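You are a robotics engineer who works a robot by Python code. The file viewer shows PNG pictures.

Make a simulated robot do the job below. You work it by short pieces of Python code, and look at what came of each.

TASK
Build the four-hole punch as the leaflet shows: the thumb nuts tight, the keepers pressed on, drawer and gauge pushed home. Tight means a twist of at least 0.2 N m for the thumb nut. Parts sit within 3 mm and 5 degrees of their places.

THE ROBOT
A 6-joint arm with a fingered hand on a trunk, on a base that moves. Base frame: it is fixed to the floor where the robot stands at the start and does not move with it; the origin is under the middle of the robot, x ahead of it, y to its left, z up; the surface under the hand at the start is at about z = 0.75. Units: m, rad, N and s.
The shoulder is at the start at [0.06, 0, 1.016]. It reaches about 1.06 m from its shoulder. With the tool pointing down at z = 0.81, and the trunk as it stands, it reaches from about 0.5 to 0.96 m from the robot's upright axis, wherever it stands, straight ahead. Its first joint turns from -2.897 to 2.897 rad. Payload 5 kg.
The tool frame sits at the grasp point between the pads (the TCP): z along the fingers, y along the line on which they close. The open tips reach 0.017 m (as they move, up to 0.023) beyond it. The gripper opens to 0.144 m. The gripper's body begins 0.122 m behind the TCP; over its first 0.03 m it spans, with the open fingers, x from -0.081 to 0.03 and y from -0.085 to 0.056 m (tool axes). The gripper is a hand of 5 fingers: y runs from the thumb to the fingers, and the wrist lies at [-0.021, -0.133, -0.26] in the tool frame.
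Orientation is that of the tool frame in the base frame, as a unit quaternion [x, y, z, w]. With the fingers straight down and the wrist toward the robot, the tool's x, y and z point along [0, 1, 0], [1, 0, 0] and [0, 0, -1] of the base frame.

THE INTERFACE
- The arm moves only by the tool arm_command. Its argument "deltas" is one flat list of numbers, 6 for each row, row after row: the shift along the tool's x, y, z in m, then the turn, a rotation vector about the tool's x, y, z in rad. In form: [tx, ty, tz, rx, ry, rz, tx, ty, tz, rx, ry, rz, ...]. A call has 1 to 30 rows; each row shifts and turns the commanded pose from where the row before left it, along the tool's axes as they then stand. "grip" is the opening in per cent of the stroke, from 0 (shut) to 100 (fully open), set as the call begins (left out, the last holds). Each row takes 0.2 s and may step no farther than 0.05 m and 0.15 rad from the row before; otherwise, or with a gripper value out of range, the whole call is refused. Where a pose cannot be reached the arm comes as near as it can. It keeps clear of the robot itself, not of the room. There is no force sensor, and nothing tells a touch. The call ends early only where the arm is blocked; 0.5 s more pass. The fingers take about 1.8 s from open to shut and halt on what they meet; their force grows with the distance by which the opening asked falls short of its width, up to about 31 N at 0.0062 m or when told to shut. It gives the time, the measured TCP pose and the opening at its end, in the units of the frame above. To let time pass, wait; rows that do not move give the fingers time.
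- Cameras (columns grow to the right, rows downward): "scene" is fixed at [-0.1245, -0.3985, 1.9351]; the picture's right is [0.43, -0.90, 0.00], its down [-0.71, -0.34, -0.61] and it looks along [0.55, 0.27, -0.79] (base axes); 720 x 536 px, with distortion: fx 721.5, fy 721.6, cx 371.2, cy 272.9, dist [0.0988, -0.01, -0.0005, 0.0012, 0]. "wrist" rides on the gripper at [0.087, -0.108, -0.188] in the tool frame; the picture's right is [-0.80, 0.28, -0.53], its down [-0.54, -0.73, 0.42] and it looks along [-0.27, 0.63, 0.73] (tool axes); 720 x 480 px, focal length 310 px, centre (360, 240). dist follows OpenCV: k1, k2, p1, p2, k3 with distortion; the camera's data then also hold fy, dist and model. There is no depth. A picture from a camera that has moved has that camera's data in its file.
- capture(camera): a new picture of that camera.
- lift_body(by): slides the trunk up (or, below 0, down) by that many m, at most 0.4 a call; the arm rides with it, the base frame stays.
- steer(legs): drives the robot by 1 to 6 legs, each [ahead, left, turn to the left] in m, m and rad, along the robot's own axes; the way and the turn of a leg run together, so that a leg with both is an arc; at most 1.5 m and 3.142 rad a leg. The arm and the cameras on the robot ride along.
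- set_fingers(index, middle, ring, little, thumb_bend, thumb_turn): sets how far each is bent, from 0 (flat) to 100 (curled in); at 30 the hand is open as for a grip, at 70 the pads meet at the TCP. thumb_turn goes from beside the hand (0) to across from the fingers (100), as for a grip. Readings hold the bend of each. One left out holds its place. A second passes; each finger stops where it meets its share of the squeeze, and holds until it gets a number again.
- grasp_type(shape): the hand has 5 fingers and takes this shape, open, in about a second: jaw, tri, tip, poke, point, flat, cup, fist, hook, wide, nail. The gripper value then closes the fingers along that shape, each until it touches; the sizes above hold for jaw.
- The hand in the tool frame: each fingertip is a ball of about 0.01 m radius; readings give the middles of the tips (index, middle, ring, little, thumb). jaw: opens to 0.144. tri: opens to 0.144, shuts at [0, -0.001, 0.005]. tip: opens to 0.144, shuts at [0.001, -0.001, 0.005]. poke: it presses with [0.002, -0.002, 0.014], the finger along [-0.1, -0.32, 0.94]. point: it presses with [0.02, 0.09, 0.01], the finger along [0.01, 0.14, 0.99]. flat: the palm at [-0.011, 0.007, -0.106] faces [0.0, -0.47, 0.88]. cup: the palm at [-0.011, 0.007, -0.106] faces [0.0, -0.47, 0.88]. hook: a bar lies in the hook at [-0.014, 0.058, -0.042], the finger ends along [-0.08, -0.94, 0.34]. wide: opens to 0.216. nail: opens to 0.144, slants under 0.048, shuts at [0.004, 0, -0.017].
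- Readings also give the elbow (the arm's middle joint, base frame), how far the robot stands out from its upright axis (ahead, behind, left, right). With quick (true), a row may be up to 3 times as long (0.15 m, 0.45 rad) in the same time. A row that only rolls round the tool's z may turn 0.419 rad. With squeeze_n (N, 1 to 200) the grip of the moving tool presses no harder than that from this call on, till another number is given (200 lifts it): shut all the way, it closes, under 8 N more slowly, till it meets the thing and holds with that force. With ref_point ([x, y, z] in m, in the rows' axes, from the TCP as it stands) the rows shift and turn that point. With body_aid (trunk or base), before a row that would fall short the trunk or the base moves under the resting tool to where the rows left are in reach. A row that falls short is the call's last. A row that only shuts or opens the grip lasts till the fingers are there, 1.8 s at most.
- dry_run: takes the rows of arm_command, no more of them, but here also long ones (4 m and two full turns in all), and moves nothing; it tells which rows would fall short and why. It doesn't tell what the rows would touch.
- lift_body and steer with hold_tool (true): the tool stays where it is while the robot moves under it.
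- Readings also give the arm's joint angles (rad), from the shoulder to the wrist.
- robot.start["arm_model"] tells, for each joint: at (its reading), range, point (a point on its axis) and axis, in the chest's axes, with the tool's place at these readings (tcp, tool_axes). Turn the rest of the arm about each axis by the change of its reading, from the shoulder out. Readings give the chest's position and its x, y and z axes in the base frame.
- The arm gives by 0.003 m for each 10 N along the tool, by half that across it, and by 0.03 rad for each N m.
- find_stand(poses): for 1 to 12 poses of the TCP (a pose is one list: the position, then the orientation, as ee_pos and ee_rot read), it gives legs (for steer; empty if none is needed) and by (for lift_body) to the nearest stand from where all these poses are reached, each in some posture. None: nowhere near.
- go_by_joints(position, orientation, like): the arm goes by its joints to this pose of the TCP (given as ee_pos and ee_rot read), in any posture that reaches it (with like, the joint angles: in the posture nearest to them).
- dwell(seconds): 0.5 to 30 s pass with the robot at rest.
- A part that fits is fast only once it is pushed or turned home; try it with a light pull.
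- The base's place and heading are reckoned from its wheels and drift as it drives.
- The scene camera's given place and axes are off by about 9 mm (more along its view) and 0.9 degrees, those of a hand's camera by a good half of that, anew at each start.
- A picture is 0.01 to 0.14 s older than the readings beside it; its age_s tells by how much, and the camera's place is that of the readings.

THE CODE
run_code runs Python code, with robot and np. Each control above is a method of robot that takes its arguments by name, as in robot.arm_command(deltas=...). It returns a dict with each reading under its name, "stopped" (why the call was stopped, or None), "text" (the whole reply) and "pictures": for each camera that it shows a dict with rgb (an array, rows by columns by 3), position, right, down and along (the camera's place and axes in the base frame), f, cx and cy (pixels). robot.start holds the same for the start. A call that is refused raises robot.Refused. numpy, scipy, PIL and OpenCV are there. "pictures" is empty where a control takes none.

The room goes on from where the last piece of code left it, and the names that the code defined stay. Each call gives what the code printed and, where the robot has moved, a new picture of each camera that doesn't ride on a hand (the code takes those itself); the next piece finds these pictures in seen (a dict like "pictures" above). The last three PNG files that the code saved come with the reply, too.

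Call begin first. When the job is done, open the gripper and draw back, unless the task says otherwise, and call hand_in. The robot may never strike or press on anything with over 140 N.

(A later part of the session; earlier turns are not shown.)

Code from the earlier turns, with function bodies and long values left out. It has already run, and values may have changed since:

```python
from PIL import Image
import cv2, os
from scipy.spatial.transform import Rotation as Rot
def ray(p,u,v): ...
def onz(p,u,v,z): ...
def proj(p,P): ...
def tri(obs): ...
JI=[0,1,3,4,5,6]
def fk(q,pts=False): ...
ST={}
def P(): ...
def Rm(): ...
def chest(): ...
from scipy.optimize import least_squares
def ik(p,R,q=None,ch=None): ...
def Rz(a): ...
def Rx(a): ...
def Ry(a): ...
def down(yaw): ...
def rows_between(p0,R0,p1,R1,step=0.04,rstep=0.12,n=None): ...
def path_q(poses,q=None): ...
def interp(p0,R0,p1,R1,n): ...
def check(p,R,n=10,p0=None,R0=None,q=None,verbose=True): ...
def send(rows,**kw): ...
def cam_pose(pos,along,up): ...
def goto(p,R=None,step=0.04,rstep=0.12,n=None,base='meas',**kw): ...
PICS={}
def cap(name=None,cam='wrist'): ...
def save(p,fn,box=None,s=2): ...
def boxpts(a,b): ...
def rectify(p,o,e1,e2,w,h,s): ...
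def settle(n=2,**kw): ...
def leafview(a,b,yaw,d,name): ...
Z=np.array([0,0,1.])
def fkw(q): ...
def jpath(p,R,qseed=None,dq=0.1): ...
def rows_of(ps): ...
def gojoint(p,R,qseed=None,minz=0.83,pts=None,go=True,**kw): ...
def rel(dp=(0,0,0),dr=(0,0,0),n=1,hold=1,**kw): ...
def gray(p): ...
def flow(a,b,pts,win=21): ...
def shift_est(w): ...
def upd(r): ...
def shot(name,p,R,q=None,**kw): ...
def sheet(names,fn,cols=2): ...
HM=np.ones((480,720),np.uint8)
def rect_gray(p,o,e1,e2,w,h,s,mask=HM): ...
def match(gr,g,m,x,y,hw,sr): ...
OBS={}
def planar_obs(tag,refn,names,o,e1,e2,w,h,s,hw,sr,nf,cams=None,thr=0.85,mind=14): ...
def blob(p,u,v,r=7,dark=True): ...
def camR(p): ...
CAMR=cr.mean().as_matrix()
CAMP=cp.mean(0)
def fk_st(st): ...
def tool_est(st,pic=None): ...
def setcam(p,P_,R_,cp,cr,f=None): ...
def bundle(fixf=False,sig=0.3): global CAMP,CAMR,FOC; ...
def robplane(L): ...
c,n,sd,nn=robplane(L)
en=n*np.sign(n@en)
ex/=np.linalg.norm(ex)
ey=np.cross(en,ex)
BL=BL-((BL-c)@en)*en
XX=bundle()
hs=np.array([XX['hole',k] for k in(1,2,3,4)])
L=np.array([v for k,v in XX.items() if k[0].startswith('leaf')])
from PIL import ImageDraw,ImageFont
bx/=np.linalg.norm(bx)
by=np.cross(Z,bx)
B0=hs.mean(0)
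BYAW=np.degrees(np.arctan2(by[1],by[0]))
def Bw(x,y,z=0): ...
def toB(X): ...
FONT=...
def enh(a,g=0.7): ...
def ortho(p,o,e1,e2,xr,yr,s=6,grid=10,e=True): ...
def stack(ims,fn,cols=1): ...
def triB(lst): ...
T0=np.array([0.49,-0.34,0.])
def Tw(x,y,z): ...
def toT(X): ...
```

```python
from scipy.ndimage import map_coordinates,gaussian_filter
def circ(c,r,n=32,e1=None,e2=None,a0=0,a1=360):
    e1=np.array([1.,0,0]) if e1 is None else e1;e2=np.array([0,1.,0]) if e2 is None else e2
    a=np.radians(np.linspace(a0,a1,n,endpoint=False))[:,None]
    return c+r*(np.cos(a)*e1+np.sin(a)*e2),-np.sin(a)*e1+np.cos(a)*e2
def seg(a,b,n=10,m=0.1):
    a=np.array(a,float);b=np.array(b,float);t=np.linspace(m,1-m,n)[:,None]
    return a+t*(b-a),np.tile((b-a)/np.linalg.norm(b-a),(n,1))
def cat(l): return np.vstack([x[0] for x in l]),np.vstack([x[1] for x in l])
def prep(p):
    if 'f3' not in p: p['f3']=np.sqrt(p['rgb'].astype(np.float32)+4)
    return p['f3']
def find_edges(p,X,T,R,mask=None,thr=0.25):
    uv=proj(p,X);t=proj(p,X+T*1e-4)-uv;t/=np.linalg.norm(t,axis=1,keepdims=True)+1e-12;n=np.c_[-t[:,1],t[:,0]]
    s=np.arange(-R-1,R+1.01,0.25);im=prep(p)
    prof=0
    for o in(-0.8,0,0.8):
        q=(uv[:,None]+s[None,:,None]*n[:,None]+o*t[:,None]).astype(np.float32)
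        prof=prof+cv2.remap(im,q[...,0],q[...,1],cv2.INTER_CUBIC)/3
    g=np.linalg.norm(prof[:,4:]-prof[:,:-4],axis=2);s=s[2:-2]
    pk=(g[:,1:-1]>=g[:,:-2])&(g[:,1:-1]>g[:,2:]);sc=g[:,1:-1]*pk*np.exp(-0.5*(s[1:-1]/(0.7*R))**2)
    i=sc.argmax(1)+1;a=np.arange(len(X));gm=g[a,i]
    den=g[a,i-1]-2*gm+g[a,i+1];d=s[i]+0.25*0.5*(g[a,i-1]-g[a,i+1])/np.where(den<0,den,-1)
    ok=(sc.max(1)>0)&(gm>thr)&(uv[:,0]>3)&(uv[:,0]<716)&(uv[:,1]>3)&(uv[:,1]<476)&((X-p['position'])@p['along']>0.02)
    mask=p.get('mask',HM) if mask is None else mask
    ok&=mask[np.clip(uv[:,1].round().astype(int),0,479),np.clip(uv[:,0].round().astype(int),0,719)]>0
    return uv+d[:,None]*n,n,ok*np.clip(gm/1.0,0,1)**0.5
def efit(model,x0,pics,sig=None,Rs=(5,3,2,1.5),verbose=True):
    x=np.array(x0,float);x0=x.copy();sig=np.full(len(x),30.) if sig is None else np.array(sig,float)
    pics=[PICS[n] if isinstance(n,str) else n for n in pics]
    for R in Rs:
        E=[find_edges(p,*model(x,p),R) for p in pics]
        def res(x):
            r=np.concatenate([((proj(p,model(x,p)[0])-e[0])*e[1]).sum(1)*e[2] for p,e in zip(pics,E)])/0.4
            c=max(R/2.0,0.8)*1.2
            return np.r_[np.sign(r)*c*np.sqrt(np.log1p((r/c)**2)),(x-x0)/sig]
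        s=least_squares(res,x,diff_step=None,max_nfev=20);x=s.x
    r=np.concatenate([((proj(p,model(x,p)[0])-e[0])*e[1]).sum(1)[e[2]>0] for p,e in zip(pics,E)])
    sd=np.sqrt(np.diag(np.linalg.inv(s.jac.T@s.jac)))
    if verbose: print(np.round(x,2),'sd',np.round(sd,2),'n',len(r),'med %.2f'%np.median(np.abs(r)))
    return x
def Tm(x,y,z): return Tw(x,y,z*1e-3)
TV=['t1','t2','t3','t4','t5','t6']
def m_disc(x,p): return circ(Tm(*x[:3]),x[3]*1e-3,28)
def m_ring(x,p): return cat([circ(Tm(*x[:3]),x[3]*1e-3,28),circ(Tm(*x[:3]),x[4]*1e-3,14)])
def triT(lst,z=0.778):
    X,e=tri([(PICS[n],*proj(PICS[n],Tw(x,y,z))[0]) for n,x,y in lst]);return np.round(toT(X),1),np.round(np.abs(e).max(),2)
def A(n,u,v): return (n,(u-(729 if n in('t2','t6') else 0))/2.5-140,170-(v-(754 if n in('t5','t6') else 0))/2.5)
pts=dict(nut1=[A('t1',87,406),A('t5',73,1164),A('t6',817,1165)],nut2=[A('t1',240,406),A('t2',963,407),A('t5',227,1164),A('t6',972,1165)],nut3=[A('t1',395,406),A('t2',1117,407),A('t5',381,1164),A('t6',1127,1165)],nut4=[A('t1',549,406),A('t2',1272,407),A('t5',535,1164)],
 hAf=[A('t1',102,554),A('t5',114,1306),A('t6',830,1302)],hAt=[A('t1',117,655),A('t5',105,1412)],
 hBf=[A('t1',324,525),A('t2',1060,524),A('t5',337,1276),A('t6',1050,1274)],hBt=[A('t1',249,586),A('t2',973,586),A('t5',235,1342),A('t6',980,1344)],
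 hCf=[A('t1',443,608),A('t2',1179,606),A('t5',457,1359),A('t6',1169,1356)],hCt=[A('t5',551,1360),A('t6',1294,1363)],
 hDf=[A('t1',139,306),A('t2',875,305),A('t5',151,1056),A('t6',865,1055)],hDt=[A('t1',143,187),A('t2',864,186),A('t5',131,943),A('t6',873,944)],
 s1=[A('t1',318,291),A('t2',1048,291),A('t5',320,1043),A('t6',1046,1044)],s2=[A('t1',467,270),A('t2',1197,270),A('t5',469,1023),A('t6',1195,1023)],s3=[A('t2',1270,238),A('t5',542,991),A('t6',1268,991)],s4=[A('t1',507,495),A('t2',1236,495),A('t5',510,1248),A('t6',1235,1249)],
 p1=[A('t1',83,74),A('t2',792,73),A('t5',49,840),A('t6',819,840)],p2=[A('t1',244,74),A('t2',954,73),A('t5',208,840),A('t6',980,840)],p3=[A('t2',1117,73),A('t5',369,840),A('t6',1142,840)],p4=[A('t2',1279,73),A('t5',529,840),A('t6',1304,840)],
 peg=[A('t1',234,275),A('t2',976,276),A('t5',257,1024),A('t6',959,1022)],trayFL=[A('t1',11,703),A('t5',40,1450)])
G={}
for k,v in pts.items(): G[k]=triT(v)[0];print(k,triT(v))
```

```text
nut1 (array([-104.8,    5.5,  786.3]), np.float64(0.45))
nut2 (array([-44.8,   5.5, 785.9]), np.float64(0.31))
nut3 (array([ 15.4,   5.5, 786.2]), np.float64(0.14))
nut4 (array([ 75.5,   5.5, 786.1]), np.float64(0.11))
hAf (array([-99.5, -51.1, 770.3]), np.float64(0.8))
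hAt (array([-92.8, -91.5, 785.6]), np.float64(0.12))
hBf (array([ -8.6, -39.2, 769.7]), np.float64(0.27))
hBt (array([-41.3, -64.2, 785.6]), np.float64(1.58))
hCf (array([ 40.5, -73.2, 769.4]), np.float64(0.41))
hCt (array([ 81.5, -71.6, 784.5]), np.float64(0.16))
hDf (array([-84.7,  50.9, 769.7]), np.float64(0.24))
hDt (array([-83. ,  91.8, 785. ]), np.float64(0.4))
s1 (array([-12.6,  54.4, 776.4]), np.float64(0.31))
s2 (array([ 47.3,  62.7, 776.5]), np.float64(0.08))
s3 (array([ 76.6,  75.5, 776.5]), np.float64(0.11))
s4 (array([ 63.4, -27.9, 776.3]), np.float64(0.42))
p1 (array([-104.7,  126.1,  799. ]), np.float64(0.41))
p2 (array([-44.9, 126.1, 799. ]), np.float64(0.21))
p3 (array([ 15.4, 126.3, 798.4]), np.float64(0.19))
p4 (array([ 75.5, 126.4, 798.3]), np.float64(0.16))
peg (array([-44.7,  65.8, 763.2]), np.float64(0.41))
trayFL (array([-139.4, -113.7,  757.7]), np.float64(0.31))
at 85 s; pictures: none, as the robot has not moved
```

```python
NUT=[efit(m_ring,[*G['nut%d'%k],12,3],TV,Rs=(2,1.5,1.5)) for k in(1,2,3,4)]
PUN=[efit(m_disc,[*G['p%d'%k],7.5],TV,Rs=(2,1.5,1.5)) for k in(1,2,3,4)]
SPR=[efit(m_ring,[*G['s%d'%k],6.5,4.5],TV,Rs=(1.5,1.2,1.2)) for k in(1,2,3,4)]
# head frame: origin at stud hole, u toward tower
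def head_edges(o,u,v,w,d):
    zf,zt,hw,L0,L1,L2,dp,rs,rc=d
    f=lambda a,b,c:o+1e-3*(a*u+b*v+c*w)
    return cat([seg(f(-L0,-hw,zf),f(-L0,hw,zf),8),seg(f(-L0,-hw,zf),f(L1-4,-hw,zf),8),seg(f(-L0,hw,zf),f(L1-4,hw,zf),8),
      seg(f(L1,-hw,zt),f(L2,-hw,zt),8),seg(f(L1,hw,zt),f(L2,hw,zt),8),seg(f(L2,-hw,zt),f(L2,hw,zt),8),seg(f(L1,-hw,zt),f(L1,hw,zt),8),
      circ(f(0,0,zf),rs*1e-3,12,u,v),circ(f(dp,0,zt),rc*1e-3,16,u,v)])
def m_head_all(x,p):
    out=[]
    for k in range(4):
        a=np.radians(x[3*k+2]);u=np.cos(a)*bx+np.sin(a)*by
        out.append(head_edges(Tm(x[3*k],x[3*k+1],757.7),u,np.cross(Z,u),Z,x[12:]))
    return cat(out)
x0=[]
for k in 'ABCD':
    f=G['h%sf'%k];t=G['h%st'%k];x0+=[f[0],f[1],np.degrees(np.arctan2(t[1]-f[1],t[0]-f[0]))]
xh=efit(m_head_all,x0+[12,27.5,13,15,20,54,41,3.5,7.5],TV,Rs=(3,2,1.5,1.5))
stack([enh(cv2.resize(PICS[n]['rgb'][b[1]:b[3],b[0]:b[2]],None,fx=5,fy=5,interpolation=cv2.INTER_CUBIC)) for n,b in [('t2',(50,110,200,260)),('t6',(220,320,370,470)),('l2',(110,330,260,480)),('b1',(470,330,620,480))]],'a.png',2)
```

```text
[-104.73    5.7   786.29   11.89    3.28] sd [0.06 0.05 0.15 0.04 0.04] n 191 med 0.33
[-44.79   5.59 785.59  11.8    3.51] sd [0.04 0.04 0.13 0.03 0.04] n 252 med 0.23
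[ 15.21   5.52 785.94  11.86   3.35] sd [0.04 0.05 0.15 0.03 0.04] n 252 med 0.23
[ 75.13   5.5  785.63  11.82   3.44] sd [0.05 0.06 0.22 0.03 0.05] n 210 med 0.18
[-104.37  125.25  799.97    7.61] sd [0.08 0.12 0.18 0.04] n 140 med 0.18
[-44.6  125.45 799.59   7.67] sd [0.06 0.13 0.18 0.04] n 167 med 0.17
[ 15.25 125.44 799.49   7.69] sd [0.06 0.14 0.2  0.05] n 125 med 0.17
[ 75.04 125.36 799.49   7.71] sd [0.1  0.17 0.23 0.05] n 112 med 0.16
[-12.68  54.38 775.93   5.62   4.04] sd [0.05 0.08 0.19 0.04 0.06] n 245 med 0.32
[ 46.99  62.83 776.94   6.18   4.32] sd [0.06 0.1  0.23 0.05 0.06] n 212 med 0.22
[ 76.68  75.33 777.28   6.3    4.35] sd [0.07 0.1  0.21 0.06 0.07] n 199 med 0.28
[ 63.16 -28.32 776.36   5.96   4.66] sd [0.05 0.04 0.25 0.04 0.05] n 205 med 0.27
[ -99.91  -51.11  -80.57   -8.84  -39.23 -142.31   40.19  -73.1     1.98  -84.63   50.79   87.73   11.98   27.05   12.79   14.81   19.19   52.9    40.86
    3.62    7.68] sd [0.04 0.05 0.09 0.03 0.03 0.05 0.04 0.03 0.07 0.03 0.05 0.07 0.07 0.07 0.01 0.04 0.04 0.06 0.05 0.02 0.02] n 1496 med 0.15
at 85 s; pictures: a.png
```

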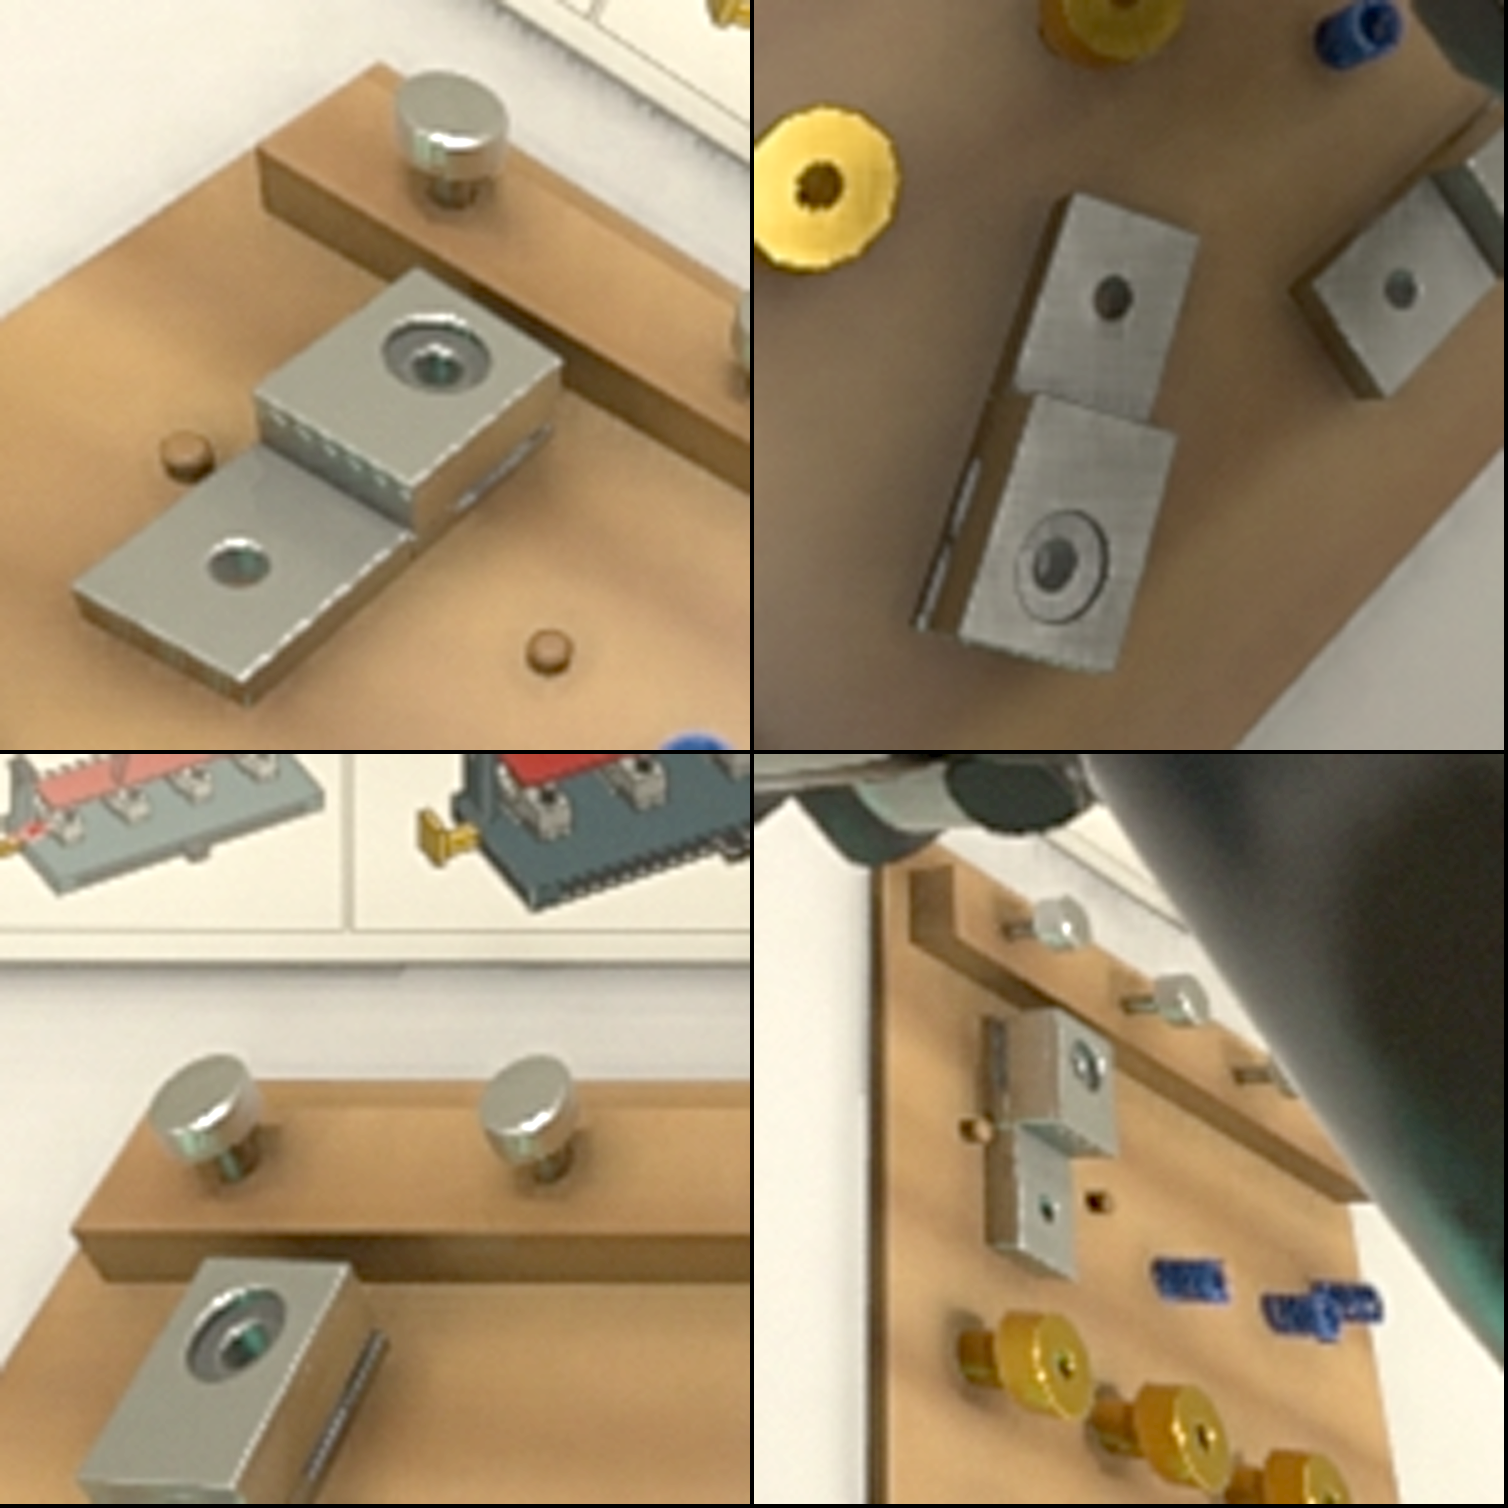

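```python
HD=xh[12:];HEADS={k:xh[3*i:3*i+3] for i,k in enumerate('ABCD')}
_cap0=cap
def cap(name=None,cam='wrist'):
    p=_cap0(name,cam)
    if cam=='wrist':
        p['raw']=(p['position'].copy(),camR(p));p['Pe'],p['Re']=tool_est(p['st'],p);p['cx'],p['cy']=359.5,239.5
        setcam(p,p['Pe'],p['Re'],CAMP,CAMR,FOC)
    return p
gojoint([0.62,0.0,0.90],down(-45),minz=0.86)
ims=[];sims=[]
for sh in('tip','tri','nail'):
    upd(robot.grasp_type(shape=sh))
    for g in(100,40,20,8):
        settle(1,grip=g);settle(2)
        print(sh,g,ST['gripper_width'],ST['bend'],(np.array(ST['fingertips'])*1e3).round(1).tolist())
        if g in(20,8): ims.append(cap('%s%d'%(sh,g))['rgb'])
        if g==20: sims.append(cv2.resize(cap(cam='scene')['rgb'][200:340,240:420],None,fx=4,fy=4,interpolation=cv2.INTER_CUBIC))
sheet(ims,'a.png');stack(sims,'b.png',2)
```

```text
n 6 minz 0.897 leaf 1.000 [-0.1721  0.1599  0.      2.0092 -1.0406  0.8646  1.2843]
t 86.8 at [ 0.6218 -0.0018  0.9001] err mm [ 1.8 -1.8  0.1] deg [0.11 0.04 0.39] [-0.168, 0.161, 0.0, 2.005, -1.035, 0.86, 1.272]
tip 100 0.1339 [31.0, 93.0, 95.0, 96.0, 34.0, 98.0] [[-0.1, 79.3, 3.9], [-13.5, -6.1, -67.9], [-34.6, -10.8, -79.2], [-51.4, -11.9, -87.9], [-0.3, -81.7, 3.5]]
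tip 40 0.0554 [53.0, 93.0, 95.0, 96.0, 55.0, 100.0] [[0.1, 39.0, 5.8], [-13.1, -5.0, -66.9], [-34.5, -10.2, -78.9], [-52.0, -10.3, -87.9], [1.3, -39.6, 3.8]]
tip 20 0.0265 [61.0, 93.0, 95.0, 96.0, 63.0, 100.0] [[0.1, 24.2, 6.1], [-11.8, -5.9, -66.7], [-34.5, -10.2, -78.9], [-52.5, -11.0, -88.2], [0.2, -25.7, 4.0]]
tip 8 0.011 [66.0, 93.0, 95.0, 96.0, 67.0, 100.0] [[0.5, 16.2, 5.8], [-12.0, -5.3, -67.5], [-35.5, -10.3, -78.5], [-52.4, -10.5, -87.6], [0.4, -16.7, 5.0]]
tri 100 0.1362 [31.0, 30.0, 95.0, 96.0, 33.0, 97.0] [[12.1, 81.7, 4.0], [-12.3, 81.6, 5.2], [-35.5, -10.3, -78.5], [-50.8, -10.8, -88.6], [0.1, -83.0, 3.5]]
tri 40 0.0578 [54.0, 54.0, 95.0, 96.0, 54.0, 100.0] [[11.9, 39.2, 6.0], [-13.0, 38.9, 5.2], [-35.0, -10.2, -78.0], [-52.0, -12.4, -87.6], [0.2, -39.7, 4.2]]
tri 20 0.0284 [62.0, 62.0, 95.0, 96.0, 62.0, 100.0] [[13.3, 24.4, 6.1], [-12.8, 24.2, 5.8], [-35.1, -10.0, -78.1], [-52.5, -12.2, -88.1], [1.1, -26.2, 3.8]]
tri 8 0.0119 [67.0, 67.0, 95.0, 96.0, 66.0, 100.0] [[12.9, 14.8, 5.4], [-11.8, 15.5, 5.8], [-35.1, -10.0, -78.1], [-51.3, -12.2, -87.7], [0.0, -16.3, 4.1]]
nail 100 0.1441 [30.0, 93.0, 95.0, 96.0, 31.0, 97.0] [[-0.6, 80.8, 3.6], [-12.5, -4.5, -67.0], [-35.1, -10.0, -78.1], [-51.3, -12.2, -87.7], [-0.4, -82.7, 2.4]]
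nail 40 0.0559 [59.0, 93.0, 95.0, 96.0, 45.0, 100.0] [[0.3, 38.0, -8.1], [-12.5, -4.5, -67.0], [-35.4, -9.7, -78.5], [-51.7, -11.0, -87.6], [-0.3, -40.7, -9.0]]
nail 20 0.0286 [72.0, 93.0, 95.0, 96.0, 48.0, 100.0] [[4.8, 24.0, -16.1], [-11.2, -5.8, -67.0], [-35.3, -9.7, -77.7], [-50.8, -12.1, -87.5], [3.4, -25.3, -18.3]]
nail 8 0.01 [73.0, 93.0, 95.0, 96.0, 52.0, 100.0] [[3.5, 15.6, -16.1], [-11.6, -4.7, -67.0], [-35.0, -9.5, -78.3], [-51.8, -12.1, -86.7], [2.3, -17.2, -18.4]]
at 111 s; pictures: scene, a.png, b.png
```

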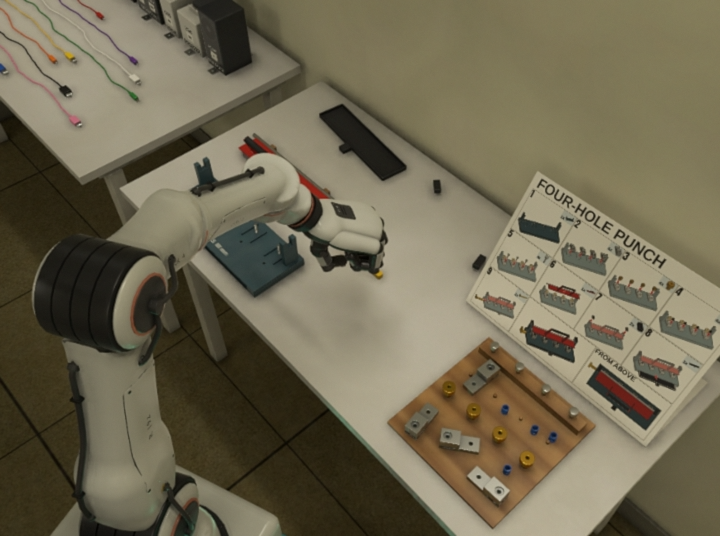

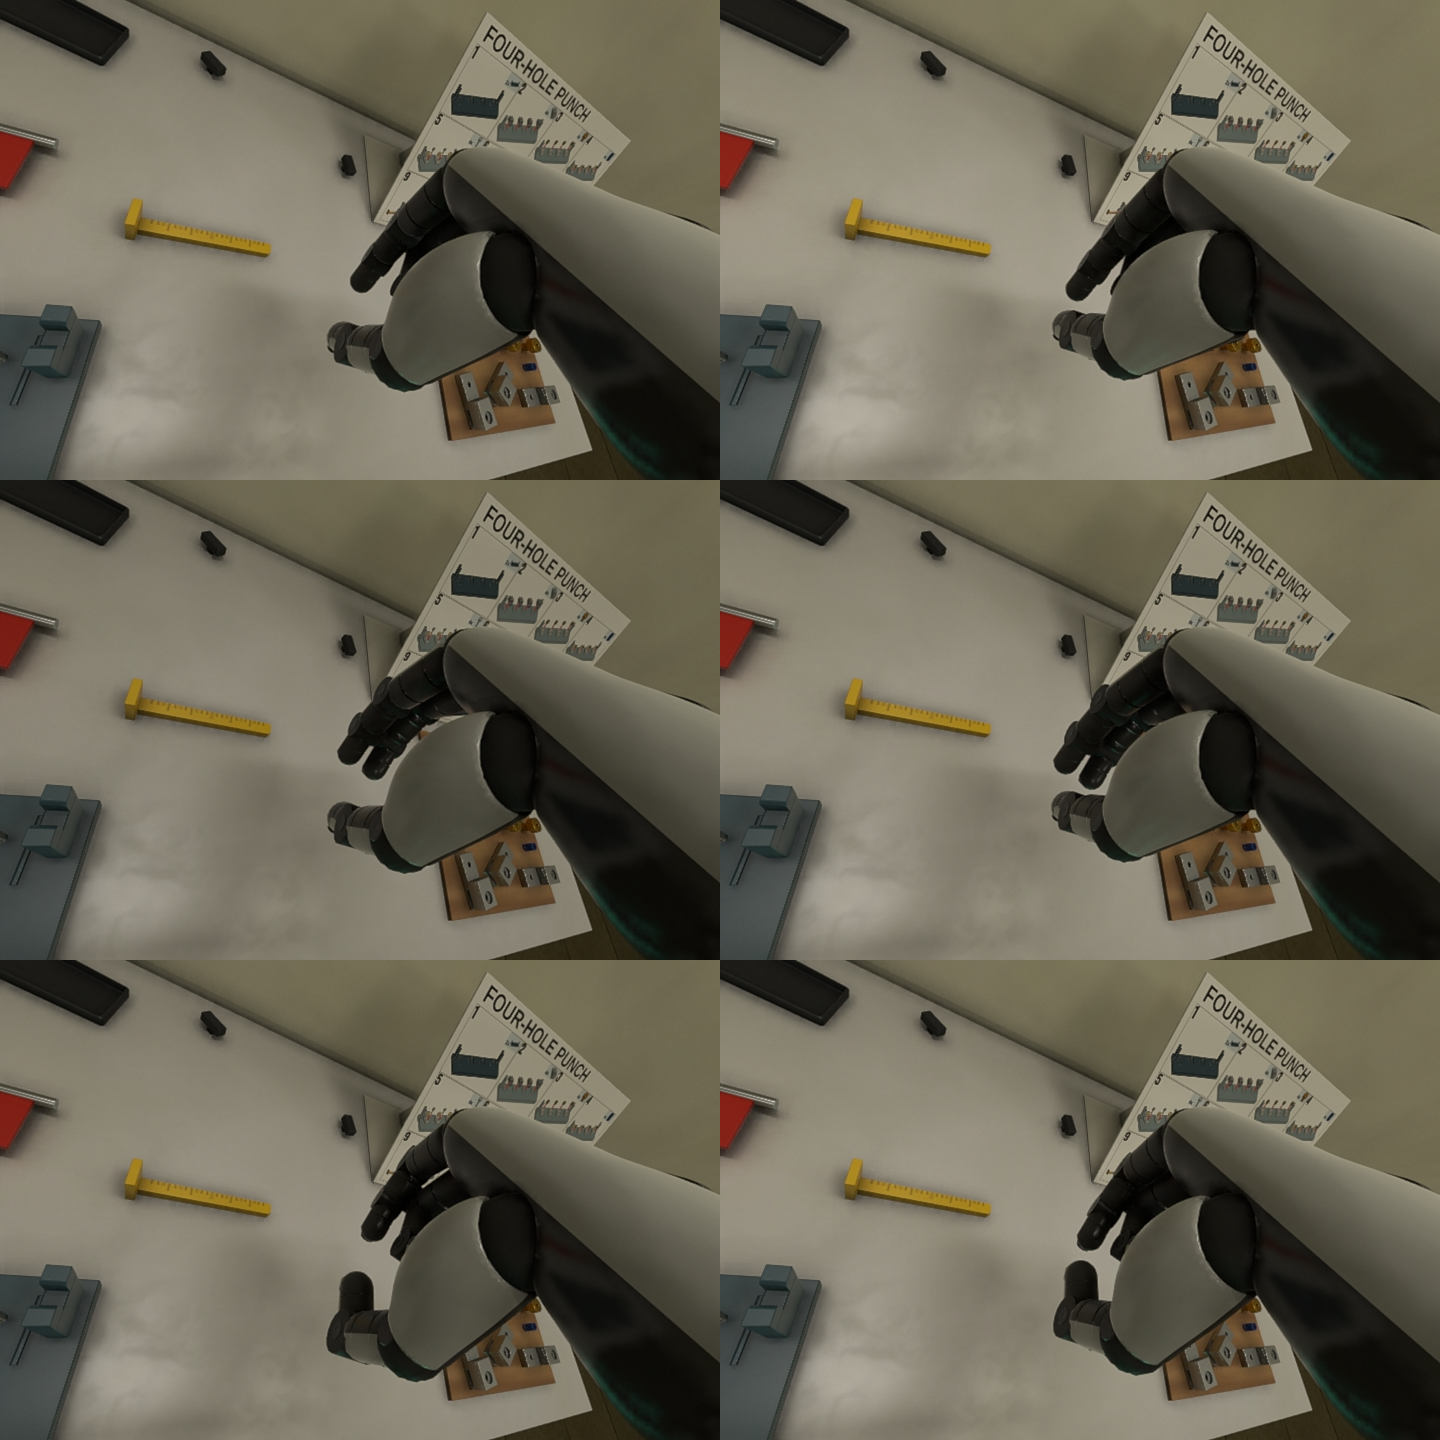

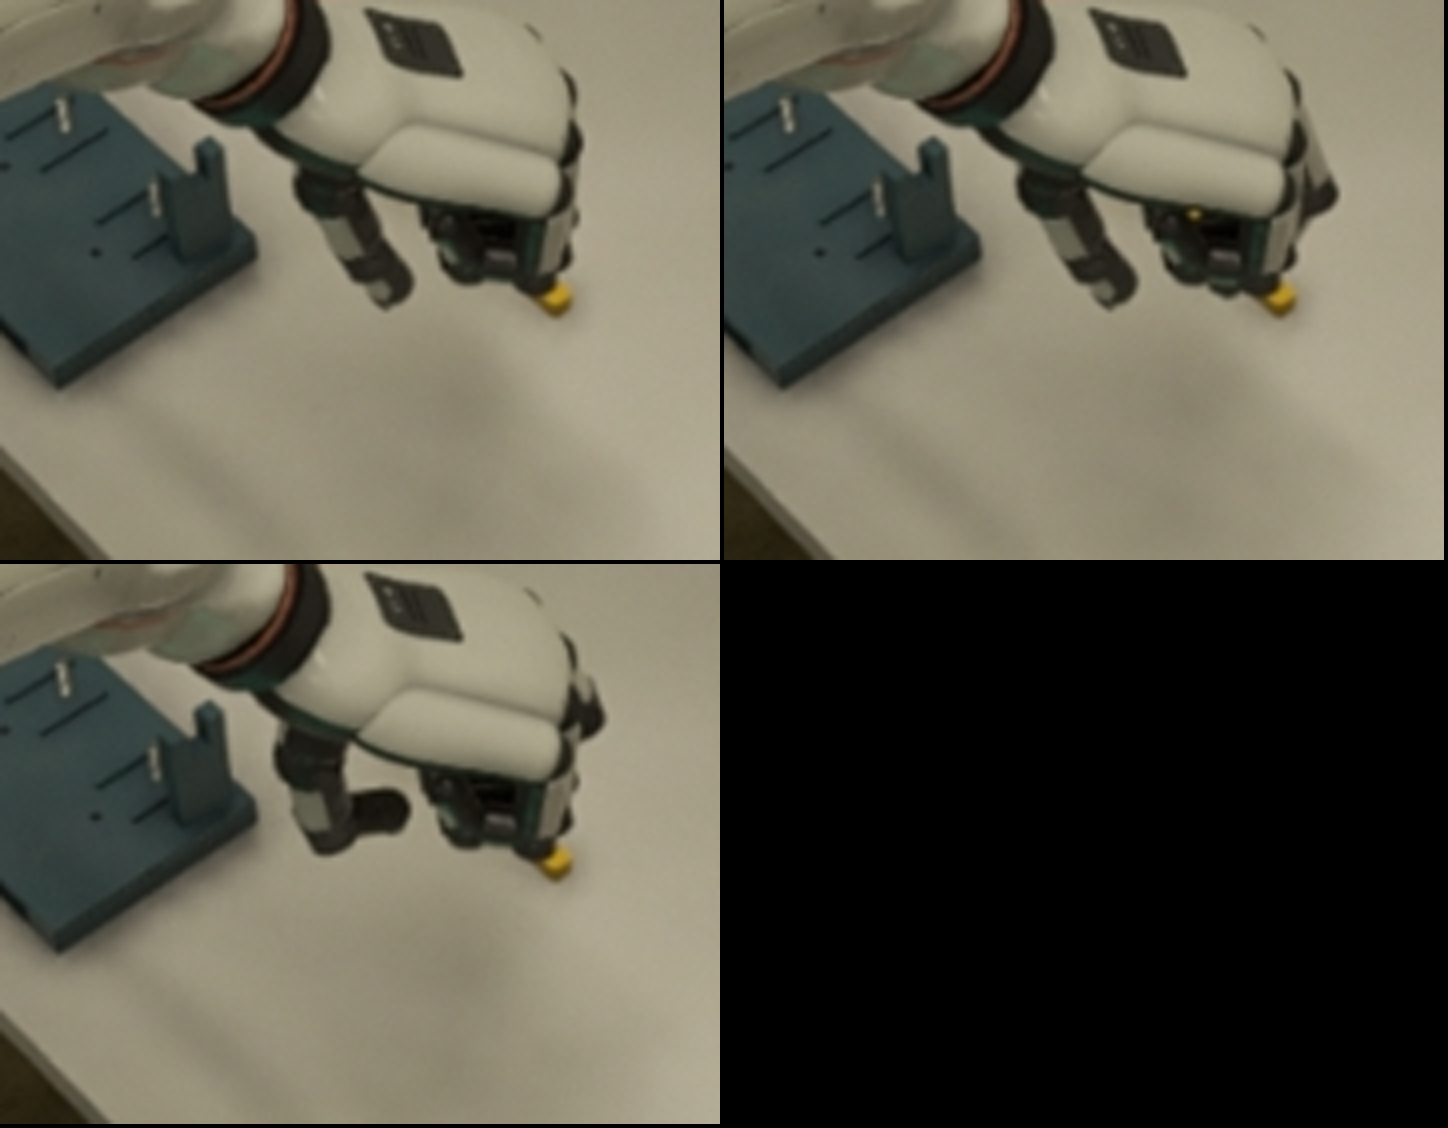

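```python
def head_grasp(x,y,a,z0,along=35,zt=22,base=False):
    a_=np.radians(a);u=np.cos(a_)*bx+np.sin(a_)*by
    o=Bw(x,y,0) if base else Tm(x,y,z0)
    return o+1e-3*(along*u+zt*Z),down(a+BYAW)
need=[('h'+k,*head_grasp(*v,757.7)) for k,v in HEADS.items()]
need+=[('put%d'%i,*head_grasp(x,41,-90,0,base=True)) for i,x in enumerate((-120,120))]
need+=[('p%d'%i,Tm(*PUN[i][:3]),down(-21)) for i in(0,3)]+[('n%d'%i,Tm(*NUT[i][:3]),down(-21)) for i in(0,3)]
for x in(-120,120):
    for y in(50,20,-5,-21,-55,-90): need.append(('t%d_%d'%(x,y),Bw(x,41,43),down(y)))
def seedq(p,R,ch):
    c,C=ch;az=np.degrees(np.arctan2(p[1]-c[1],p[0]-c[0]));yaw=np.degrees(np.arctan2(R[1,1],R[0,1]));d=(yaw-az+200)%360-200
    q=np.array([-np.radians(az)+np.arctan2(C[1,0],C[0,0]),0.3,0,1.9,0,0.6,0])
    for t in np.linspace(0,1,7): q,e=ik(p,down(az+d*t),q,ch) if t<1 else ik(p,R,q,ch)
    return q,e
for Y,dz in[(0.2,0),(0.2,-0.1),(0.28,-0.1)]:
    ch=(-bx*Y+np.array([0,0,1.016+dz]),Rz(BYAW));print(Y,dz)
    for n,p,R in need:
        q,e=seedq(p,R,ch);print('  ',n,'%.3f'%e,np.round(q[JI],2))
```

```text
0.2 0
   hA 0.000 [ 0.29  0.27  2.23  2.22 -0.75 -0.9 ]
   hB 0.039 [ 0.34  0.6   1.75  2.86 -1.38 -0.26]
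   hC 0.000 [ 0.95  0.55  1.79  0.77  0.76 -1.93]
   hD 0.000 [ 0.56  1.11  0.8  -0.08  1.93 -2.81]
   put0 0.000 [-0.94  1.16  0.67 -1.24  2.33  1.64]
   put1 0.000 [-0.69  0.59  1.67 -0.98  1.62  2.01]
   p0 0.000 [ 0.46  0.59  1.66  0.65  0.47 -1.23]
   p3 0.000 [ 0.7   0.85  1.21  0.47  0.79 -1.37]
   n0 0.000 [ 0.58  0.38  2.04  1.04  0.43 -1.72]
   n3 0.000 [ 0.84  0.65  1.61  0.7   0.72 -1.7 ]
   t-120_50 0.000 [-0.62  0.59  1.62  0.63  0.61 -1.4 ]
   t-120_20 0.000 [-0.73  0.51  1.74 -0.09  0.28 -0.05]
   t-120_-5 0.000 [-0.83  0.53  1.72 -0.94  0.52  1.07]
   t-120_-21 0.000 [-0.89  0.58  1.64 -1.05  0.78  1.3 ]
   t-120_-55 0.000 [-0.95  0.75  1.34 -1.1   1.35  1.5 ]
   t-120_-90 0.000 [-0.94  1.03  0.85 -1.2   2.    1.54]
   t120_50 0.000 [-0.2   0.36  1.98  0.75  0.8  -1.98]
   t120_20 0.000 [-0.3   0.24  2.15  0.97  0.33 -1.46]
   t120_-5 0.000 [-0.43  0.2   2.21 -0.8   0.15  0.83]
   t120_-21 0.000 [-0.52  0.21  2.19 -1.2   0.39  1.4 ]
   t120_-55 0.000 [-0.65  0.33  2.02 -1.17  0.92  1.67]
   t120_-90 0.000 [-0.68  0.51  1.74 -1.07  1.42  1.82]
0.2 -0.1
   hA 0.000 [ 0.29  0.07  2.18 -1.11  0.92  1.48]
   hB 0.000 [ 0.35  0.52  1.55 -1.09  1.77  1.75]
   hC 0.000 [ 0.95  0.4   1.74  0.55  0.91 -1.74]
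   hD 0.000 [ 0.56  1.02  0.71 -0.2   2.16 -2.84]
   put0 0.000 [-0.94  1.12  0.5  -1.62  2.77  1.21]
   put1 0.000 [-0.69  0.46  1.61 -1.07  1.85  1.81]
   p0 0.000 [ 0.46  0.46  1.6   0.37  0.65 -1.02]
   p3 0.000 [ 0.7   0.75  1.13  0.31  0.96 -1.26]
   n0 0.000 [ 0.58  0.21  1.98  0.6   0.59 -1.32]
   n3 0.000 [ 0.84  0.51  1.56  0.49  0.87 -1.53]
   t-120_50 0.000 [-0.62  0.46  1.54  0.4   0.79 -1.22]
   t-120_20 0.000 [-0.73  0.38  1.67 -0.14  0.52 -0.12]
   t-120_-5 0.000 [-0.83  0.4   1.64 -0.76  0.71  0.76]
   t-120_-21 0.000 [-0.89  0.45  1.56 -0.95  0.95  1.04]
   t-120_-55 0.000 [-0.95  0.65  1.26 -1.13  1.53  1.31]
   t-120_-90 0.000 [-0.94  0.97  0.71 -1.37  2.27  1.28]
   t120_50 0.000 [-0.2   0.21  1.9   0.52  0.98 -1.78]
   t120_20 0.000 [-0.3   0.07  2.07  0.45  0.54 -1.02]
   t120_-5 0.000 [-0.43  0.02  2.13 -0.36  0.42  0.25]
   t120_-21 0.000 [-0.52  0.04  2.11 -0.81  0.58  0.87]
   t120_-55 0.000 [-0.65  0.18  1.94 -1.08  1.11  1.39]
   t120_-90 0.000 [-0.68  0.38  1.66 -1.11  1.63  1.61]
0.28 -0.1
   hA 0.000 [ 0.46  0.15  2.09 -1.08  0.81  1.36]
   hB 0.000 [ 0.47  0.61  1.41 -1.12  1.75  1.64]
   hC 0.000 [ 1.02  0.57  1.47  0.46  1.05 -1.76]
   hD 0.017 [ 0.65  1.24  0.3  -0.38  2.44 -3.  ]
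   put0 0.000 [-0.87  0.79  1.07 -1.2   2.23  1.66]
   put1 0.000 [-0.57  0.34  1.79 -1.06  1.72  1.81]
   p0 0.000 [ 0.58  0.57  1.43  0.37  0.77 -1.15]
   p3 0.000 [ 0.79  0.98  0.74  0.21  1.18 -1.31]
   n0 0.000 [ 0.71  0.33  1.82  0.57  0.71 -1.44]
   n3 0.000 [ 0.92  0.68  1.28  0.4   1.03 -1.56]
   t-120_50 0.000 [-0.5   0.35  1.71  0.48  0.81 -1.41]
   t-120_20 0.000 [-0.61  0.25  1.85  0.05  0.47 -0.37]
   t-120_-5 0.000 [-0.72  0.25  1.85 -0.7   0.59  0.7 ]
   t-120_-21 0.000 [-0.79  0.29  1.79 -0.93  0.82  1.05]
   t-120_-55 0.000 [-0.87  0.47  1.54 -1.1   1.37  1.37]
   t-120_-90 0.000 [-0.87  0.71  1.16 -1.2   1.97  1.5 ]
   t120_50 0.000 [-0.03  0.19  1.93  0.48  1.09 -1.96]
   t120_20 0.000 [-0.11  0.03  2.12  0.55  0.64 -1.31]
   t120_-5 0.000 [-0.24 -0.05  2.2  -0.02  0.39 -0.21]
   t120_-21 0.000 [-0.34 -0.05  2.21 -0.63  0.48  0.62]
   t120_-55 0.000 [-0.5   0.06  2.08 -1.06  0.98  1.33]
   t120_-90 0.000 [-0.56  0.26  1.83 -1.11  1.5   1.6 ]
at 111 s; pictures: none, as the robot has not moved
```

```python
WC={'R':np.eye(3),'t':np.zeros(3)};RAW=dict(ST)
def apply_wc():
    R,t=WC['R'],WC['t'];ST.update(RAW)
    ST['ee_pos']=(R@RAW['ee_pos']+t).tolist();ST['ee_rot']=Rot.from_matrix(R@Rot.from_quat(RAW['ee_rot']).as_matrix()).as_quat().tolist()
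    ST['chest position']=(R@RAW['chest position']+t).tolist();ST['chest axes']=(R@np.array(RAW['chest axes']).T).T.tolist()
def upd(r):
    for k,v in r.items():
        if k not in('pictures','text'): RAW[k]=v
    apply_wc();return r
def cap(name=None,cam='wrist'):
    p=dict(robot.capture(camera=cam)['pictures'][cam]);p['st']=dict(ST);p['P']=P();p['R']=Rm()
    if cam=='wrist':
        p['raw']=(WC['R']@p['position']+WC['t'],WC['R']@camR(p));p['Pe'],p['Re']=tool_est(p['st'],p);p['cx'],p['cy']=359.5,239.5
        setcam(p,p['Pe'],p['Re'],CAMP,CAMR,FOC)
        p['mask']=handmask(p)
    if name: PICS[name]=p
    return p
BODY=np.array([[378,345],[392,285],[405,250],[438,170],[470,140],[720,210],[720,480],[570,480],[530,345],[410,400],[380,385]],np.int32)
def toolpix(X): 
    c=(np.atleast_2d(X)-CAMP)@CAMR;return c[:,:2]/c[:,2:]*FOC+[359.5,239.5]
def handmask(p):
    if p['st']['shape']=='fist': return HM
    m=np.ones((480,720),np.uint8);cv2.fillPoly(m,[BODY],0)
    ft=np.array(p['st']['fingertips'])
    for i,t in enumerate(ft):
        a=toolpix(t)[0];b=toolpix(t+[0,0.004 if i<4 else -0.006,-0.028])[0]
        c=np.array([455,180]) if i<4 else np.array([420,345]);w=30 if i<4 else 40
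        cv2.line(m,tuple(a.round().astype(int).tolist()),tuple(b.round().astype(int).tolist()),0,w);cv2.line(m,tuple(b.round().astype(int).tolist()),tuple(c.tolist()),0,w+16)
    return m
upd(robot.grasp_type(shape='tri'));settle(1,grip=25)
goto([0.60,0.0,1.05],down(-30))
r=upd(robot.steer(legs=[[0.108,0.194,0]]));print(r['stopped'],ST['robot x, y, heading'])
r=upd(robot.lift_body(by=-0.1));print(r['text'])
w=cap('x');a=w['rgb'].copy();a[w['mask']==0,1]+=40;save(a,'w.png')
```

```text
t 116.7 at [0.5984 0.0022 1.0544] err mm [-1.6  2.2  4.4] deg [-0.02  0.26 -0.1 ] w 0.0354
None [0.1081, 0.1953, 0.003]
t: 120.6
ee_pos: [0.7051, 0.1938, 0.9549]
ee_rot: [0.867, 0.499, 0.002, 0.002]
gripper_width: 0.0354
shape: tri
bend: [60.0, 60.0, 95.0, 96.0, 60.0, 100.0]
fingertips: [[0.013, 0.0276, 0.0057], [-0.012, 0.028, 0.006], [-0.0355, -0.0103, -0.0794], [-0.0528, -0.0121, -0.0885], [-0.0006, -0.0289, 0.0044]]
joint angles: [-0.122, -0.093, 0.0, 1.901, -0.773, 0.997, 0.625]
elbow: [0.1726, 0.19, 1.2701]
trunk travel left (down, up): [-0.325, 0.265]
robot x, y, heading: [0.1081, 0.1953, 0.003]
stands out: [0.67, 0.319, 0.319, 0.319]
chest position: [0.1073, 0.1927, 0.9161]
chest axes: [[1.0, 0.0005, -0.0006], [-0.0005, 1.0, -0.0005], [0.0006, 0.0005, 1.0]]
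at 121 s; pictures: scene, w.png
```

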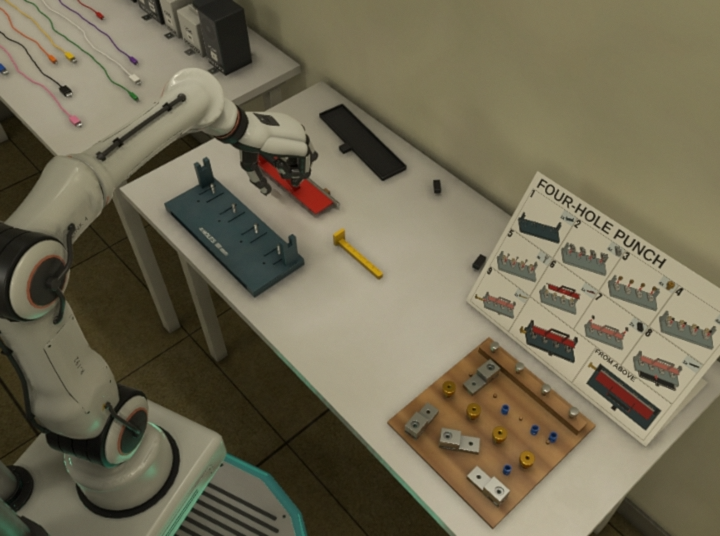

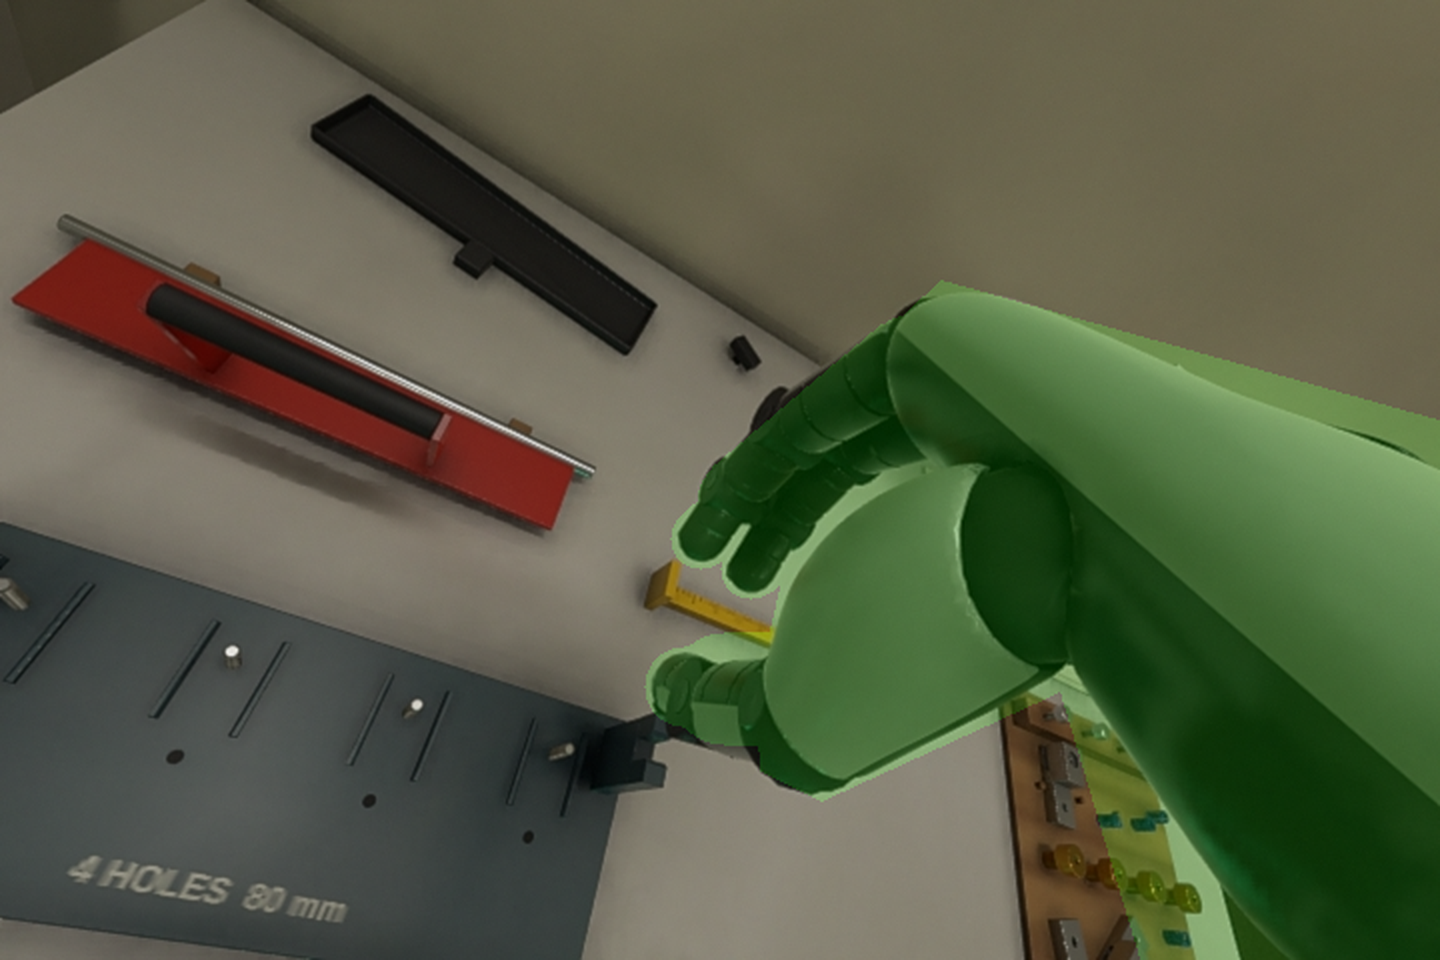

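```python
def onplane(p,u,v,o,n):
    c,d=ray(p,u,v);return c+d*((o-c)@n)/(d@n)
for u,v in[(425,473),(500,400),(640,293),(710,237),(628,412),(540,495),(483,800),(716,592),(622,325)]:
    print(np.round(toB(onplane(PICS['b2'],40+u/8-0.5,140+v/8-0.5,Bw(-147,0),bx)),1))
BV=['b1','b2','b3','b4','b5','b6']
def base_edges(f,d,p,holes=(0,1,2,3),posts=True):
    hl,yf,yb,rh,xi,xo,y0,y1,y2,y3,zt=d
    L=[seg(f(-hl,yf,0),f(hl,yf,0),30,0.02),seg(f(-140,yb,0),f(140,yb,0),26,0.02),seg(f(-hl,yf,0),f(-hl,20,0),10),seg(f(hl,yf,0),f(hl,20,0),10)]
    L+=[circ(f(-120+80*k,0,0),rh*1e-3,10) for k in holes]
    if posts:
        for s in(-1,1):
            for ya,yb_,ye in((y0,y1,y0),(y2,y3,y3)):
                L+=[seg(f(s*xi,ya,zt),f(s*xi,yb_,zt),3,0.25),seg(f(s*xo,ya,zt),f(s*xo,yb_,zt),3,0.25),seg(f(s*xi,ye,zt),f(s*xo,ye,zt),4,0.2)]
    return cat(L)
def frameB(x,y,z,a):
    c,s=np.cos(np.radians(a)),np.sin(np.radians(a));return lambda u,v,w:Bw(x+c*u-s*v,y+s*u+c*v,z+w)
zt0=toB(onplane(PICS['b2'],40+425/8-0.5,140+473/8-0.5,Bw(-147,0),bx))[2]
xb=efit(lambda x,p:base_edges(frameB(*x[:4]),x[4:],p),[0,0,0,0,165,-59.5,69.5,3,147,159,29,39,53,63,zt0],BV,sig=[5]*11+[0.01,0.01,5,5],Rs=(3,2,1.5))
def draw(p,XT,col=(0,255,0),s=2,im=None,box=(0,0,720,480)):
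    if im is None: im=cv2.resize(enh(p['rgb'][box[1]:box[3],box[0]:box[2]]),None,fx=s,fy=s,interpolation=cv2.INTER_CUBIC)
    X=XT[0] if isinstance(XT,tuple) else XT
    for u,v in proj(p,X): 
        if abs(u)<2000 and abs(v)<2000: cv2.circle(im,(int(round((u-box[0]+0.5)*s-0.5)),int(round((v-box[1]+0.5)*s-0.5))),1,col,-1)
    return im
BD=xb[4:]
def m_base(p,**k): return base_edges(Bw,BD,p,**k)
save(draw(w,m_base(w)),'w.png',s=1)
```

```text
[-147.    29.4   66.3]
[-147.    37.6   68.1]
[-147.    53.6   67.2]
[-147.    62.2   67.1]
[-147.    51.2   49.9]
[-147.    40.3   48.5]
[-147.    28.6    1.7]
[-147.    61.5   -0.2]
[-147.    51.3   64.6]
[ -0.04   0.09  -0.38  -0.08 165.09 -59.7   69.58   2.68 146.27 158.04  28.04  39.    53.    61.57  68.57] sd [0.03 0.05 0.11 0.01 0.06 0.06 0.07 0.03 0.11 0.08 0.12 0.01 0.01 0.14 0.19] n 568 med 0.15
at 121 s; pictures: w.png
```

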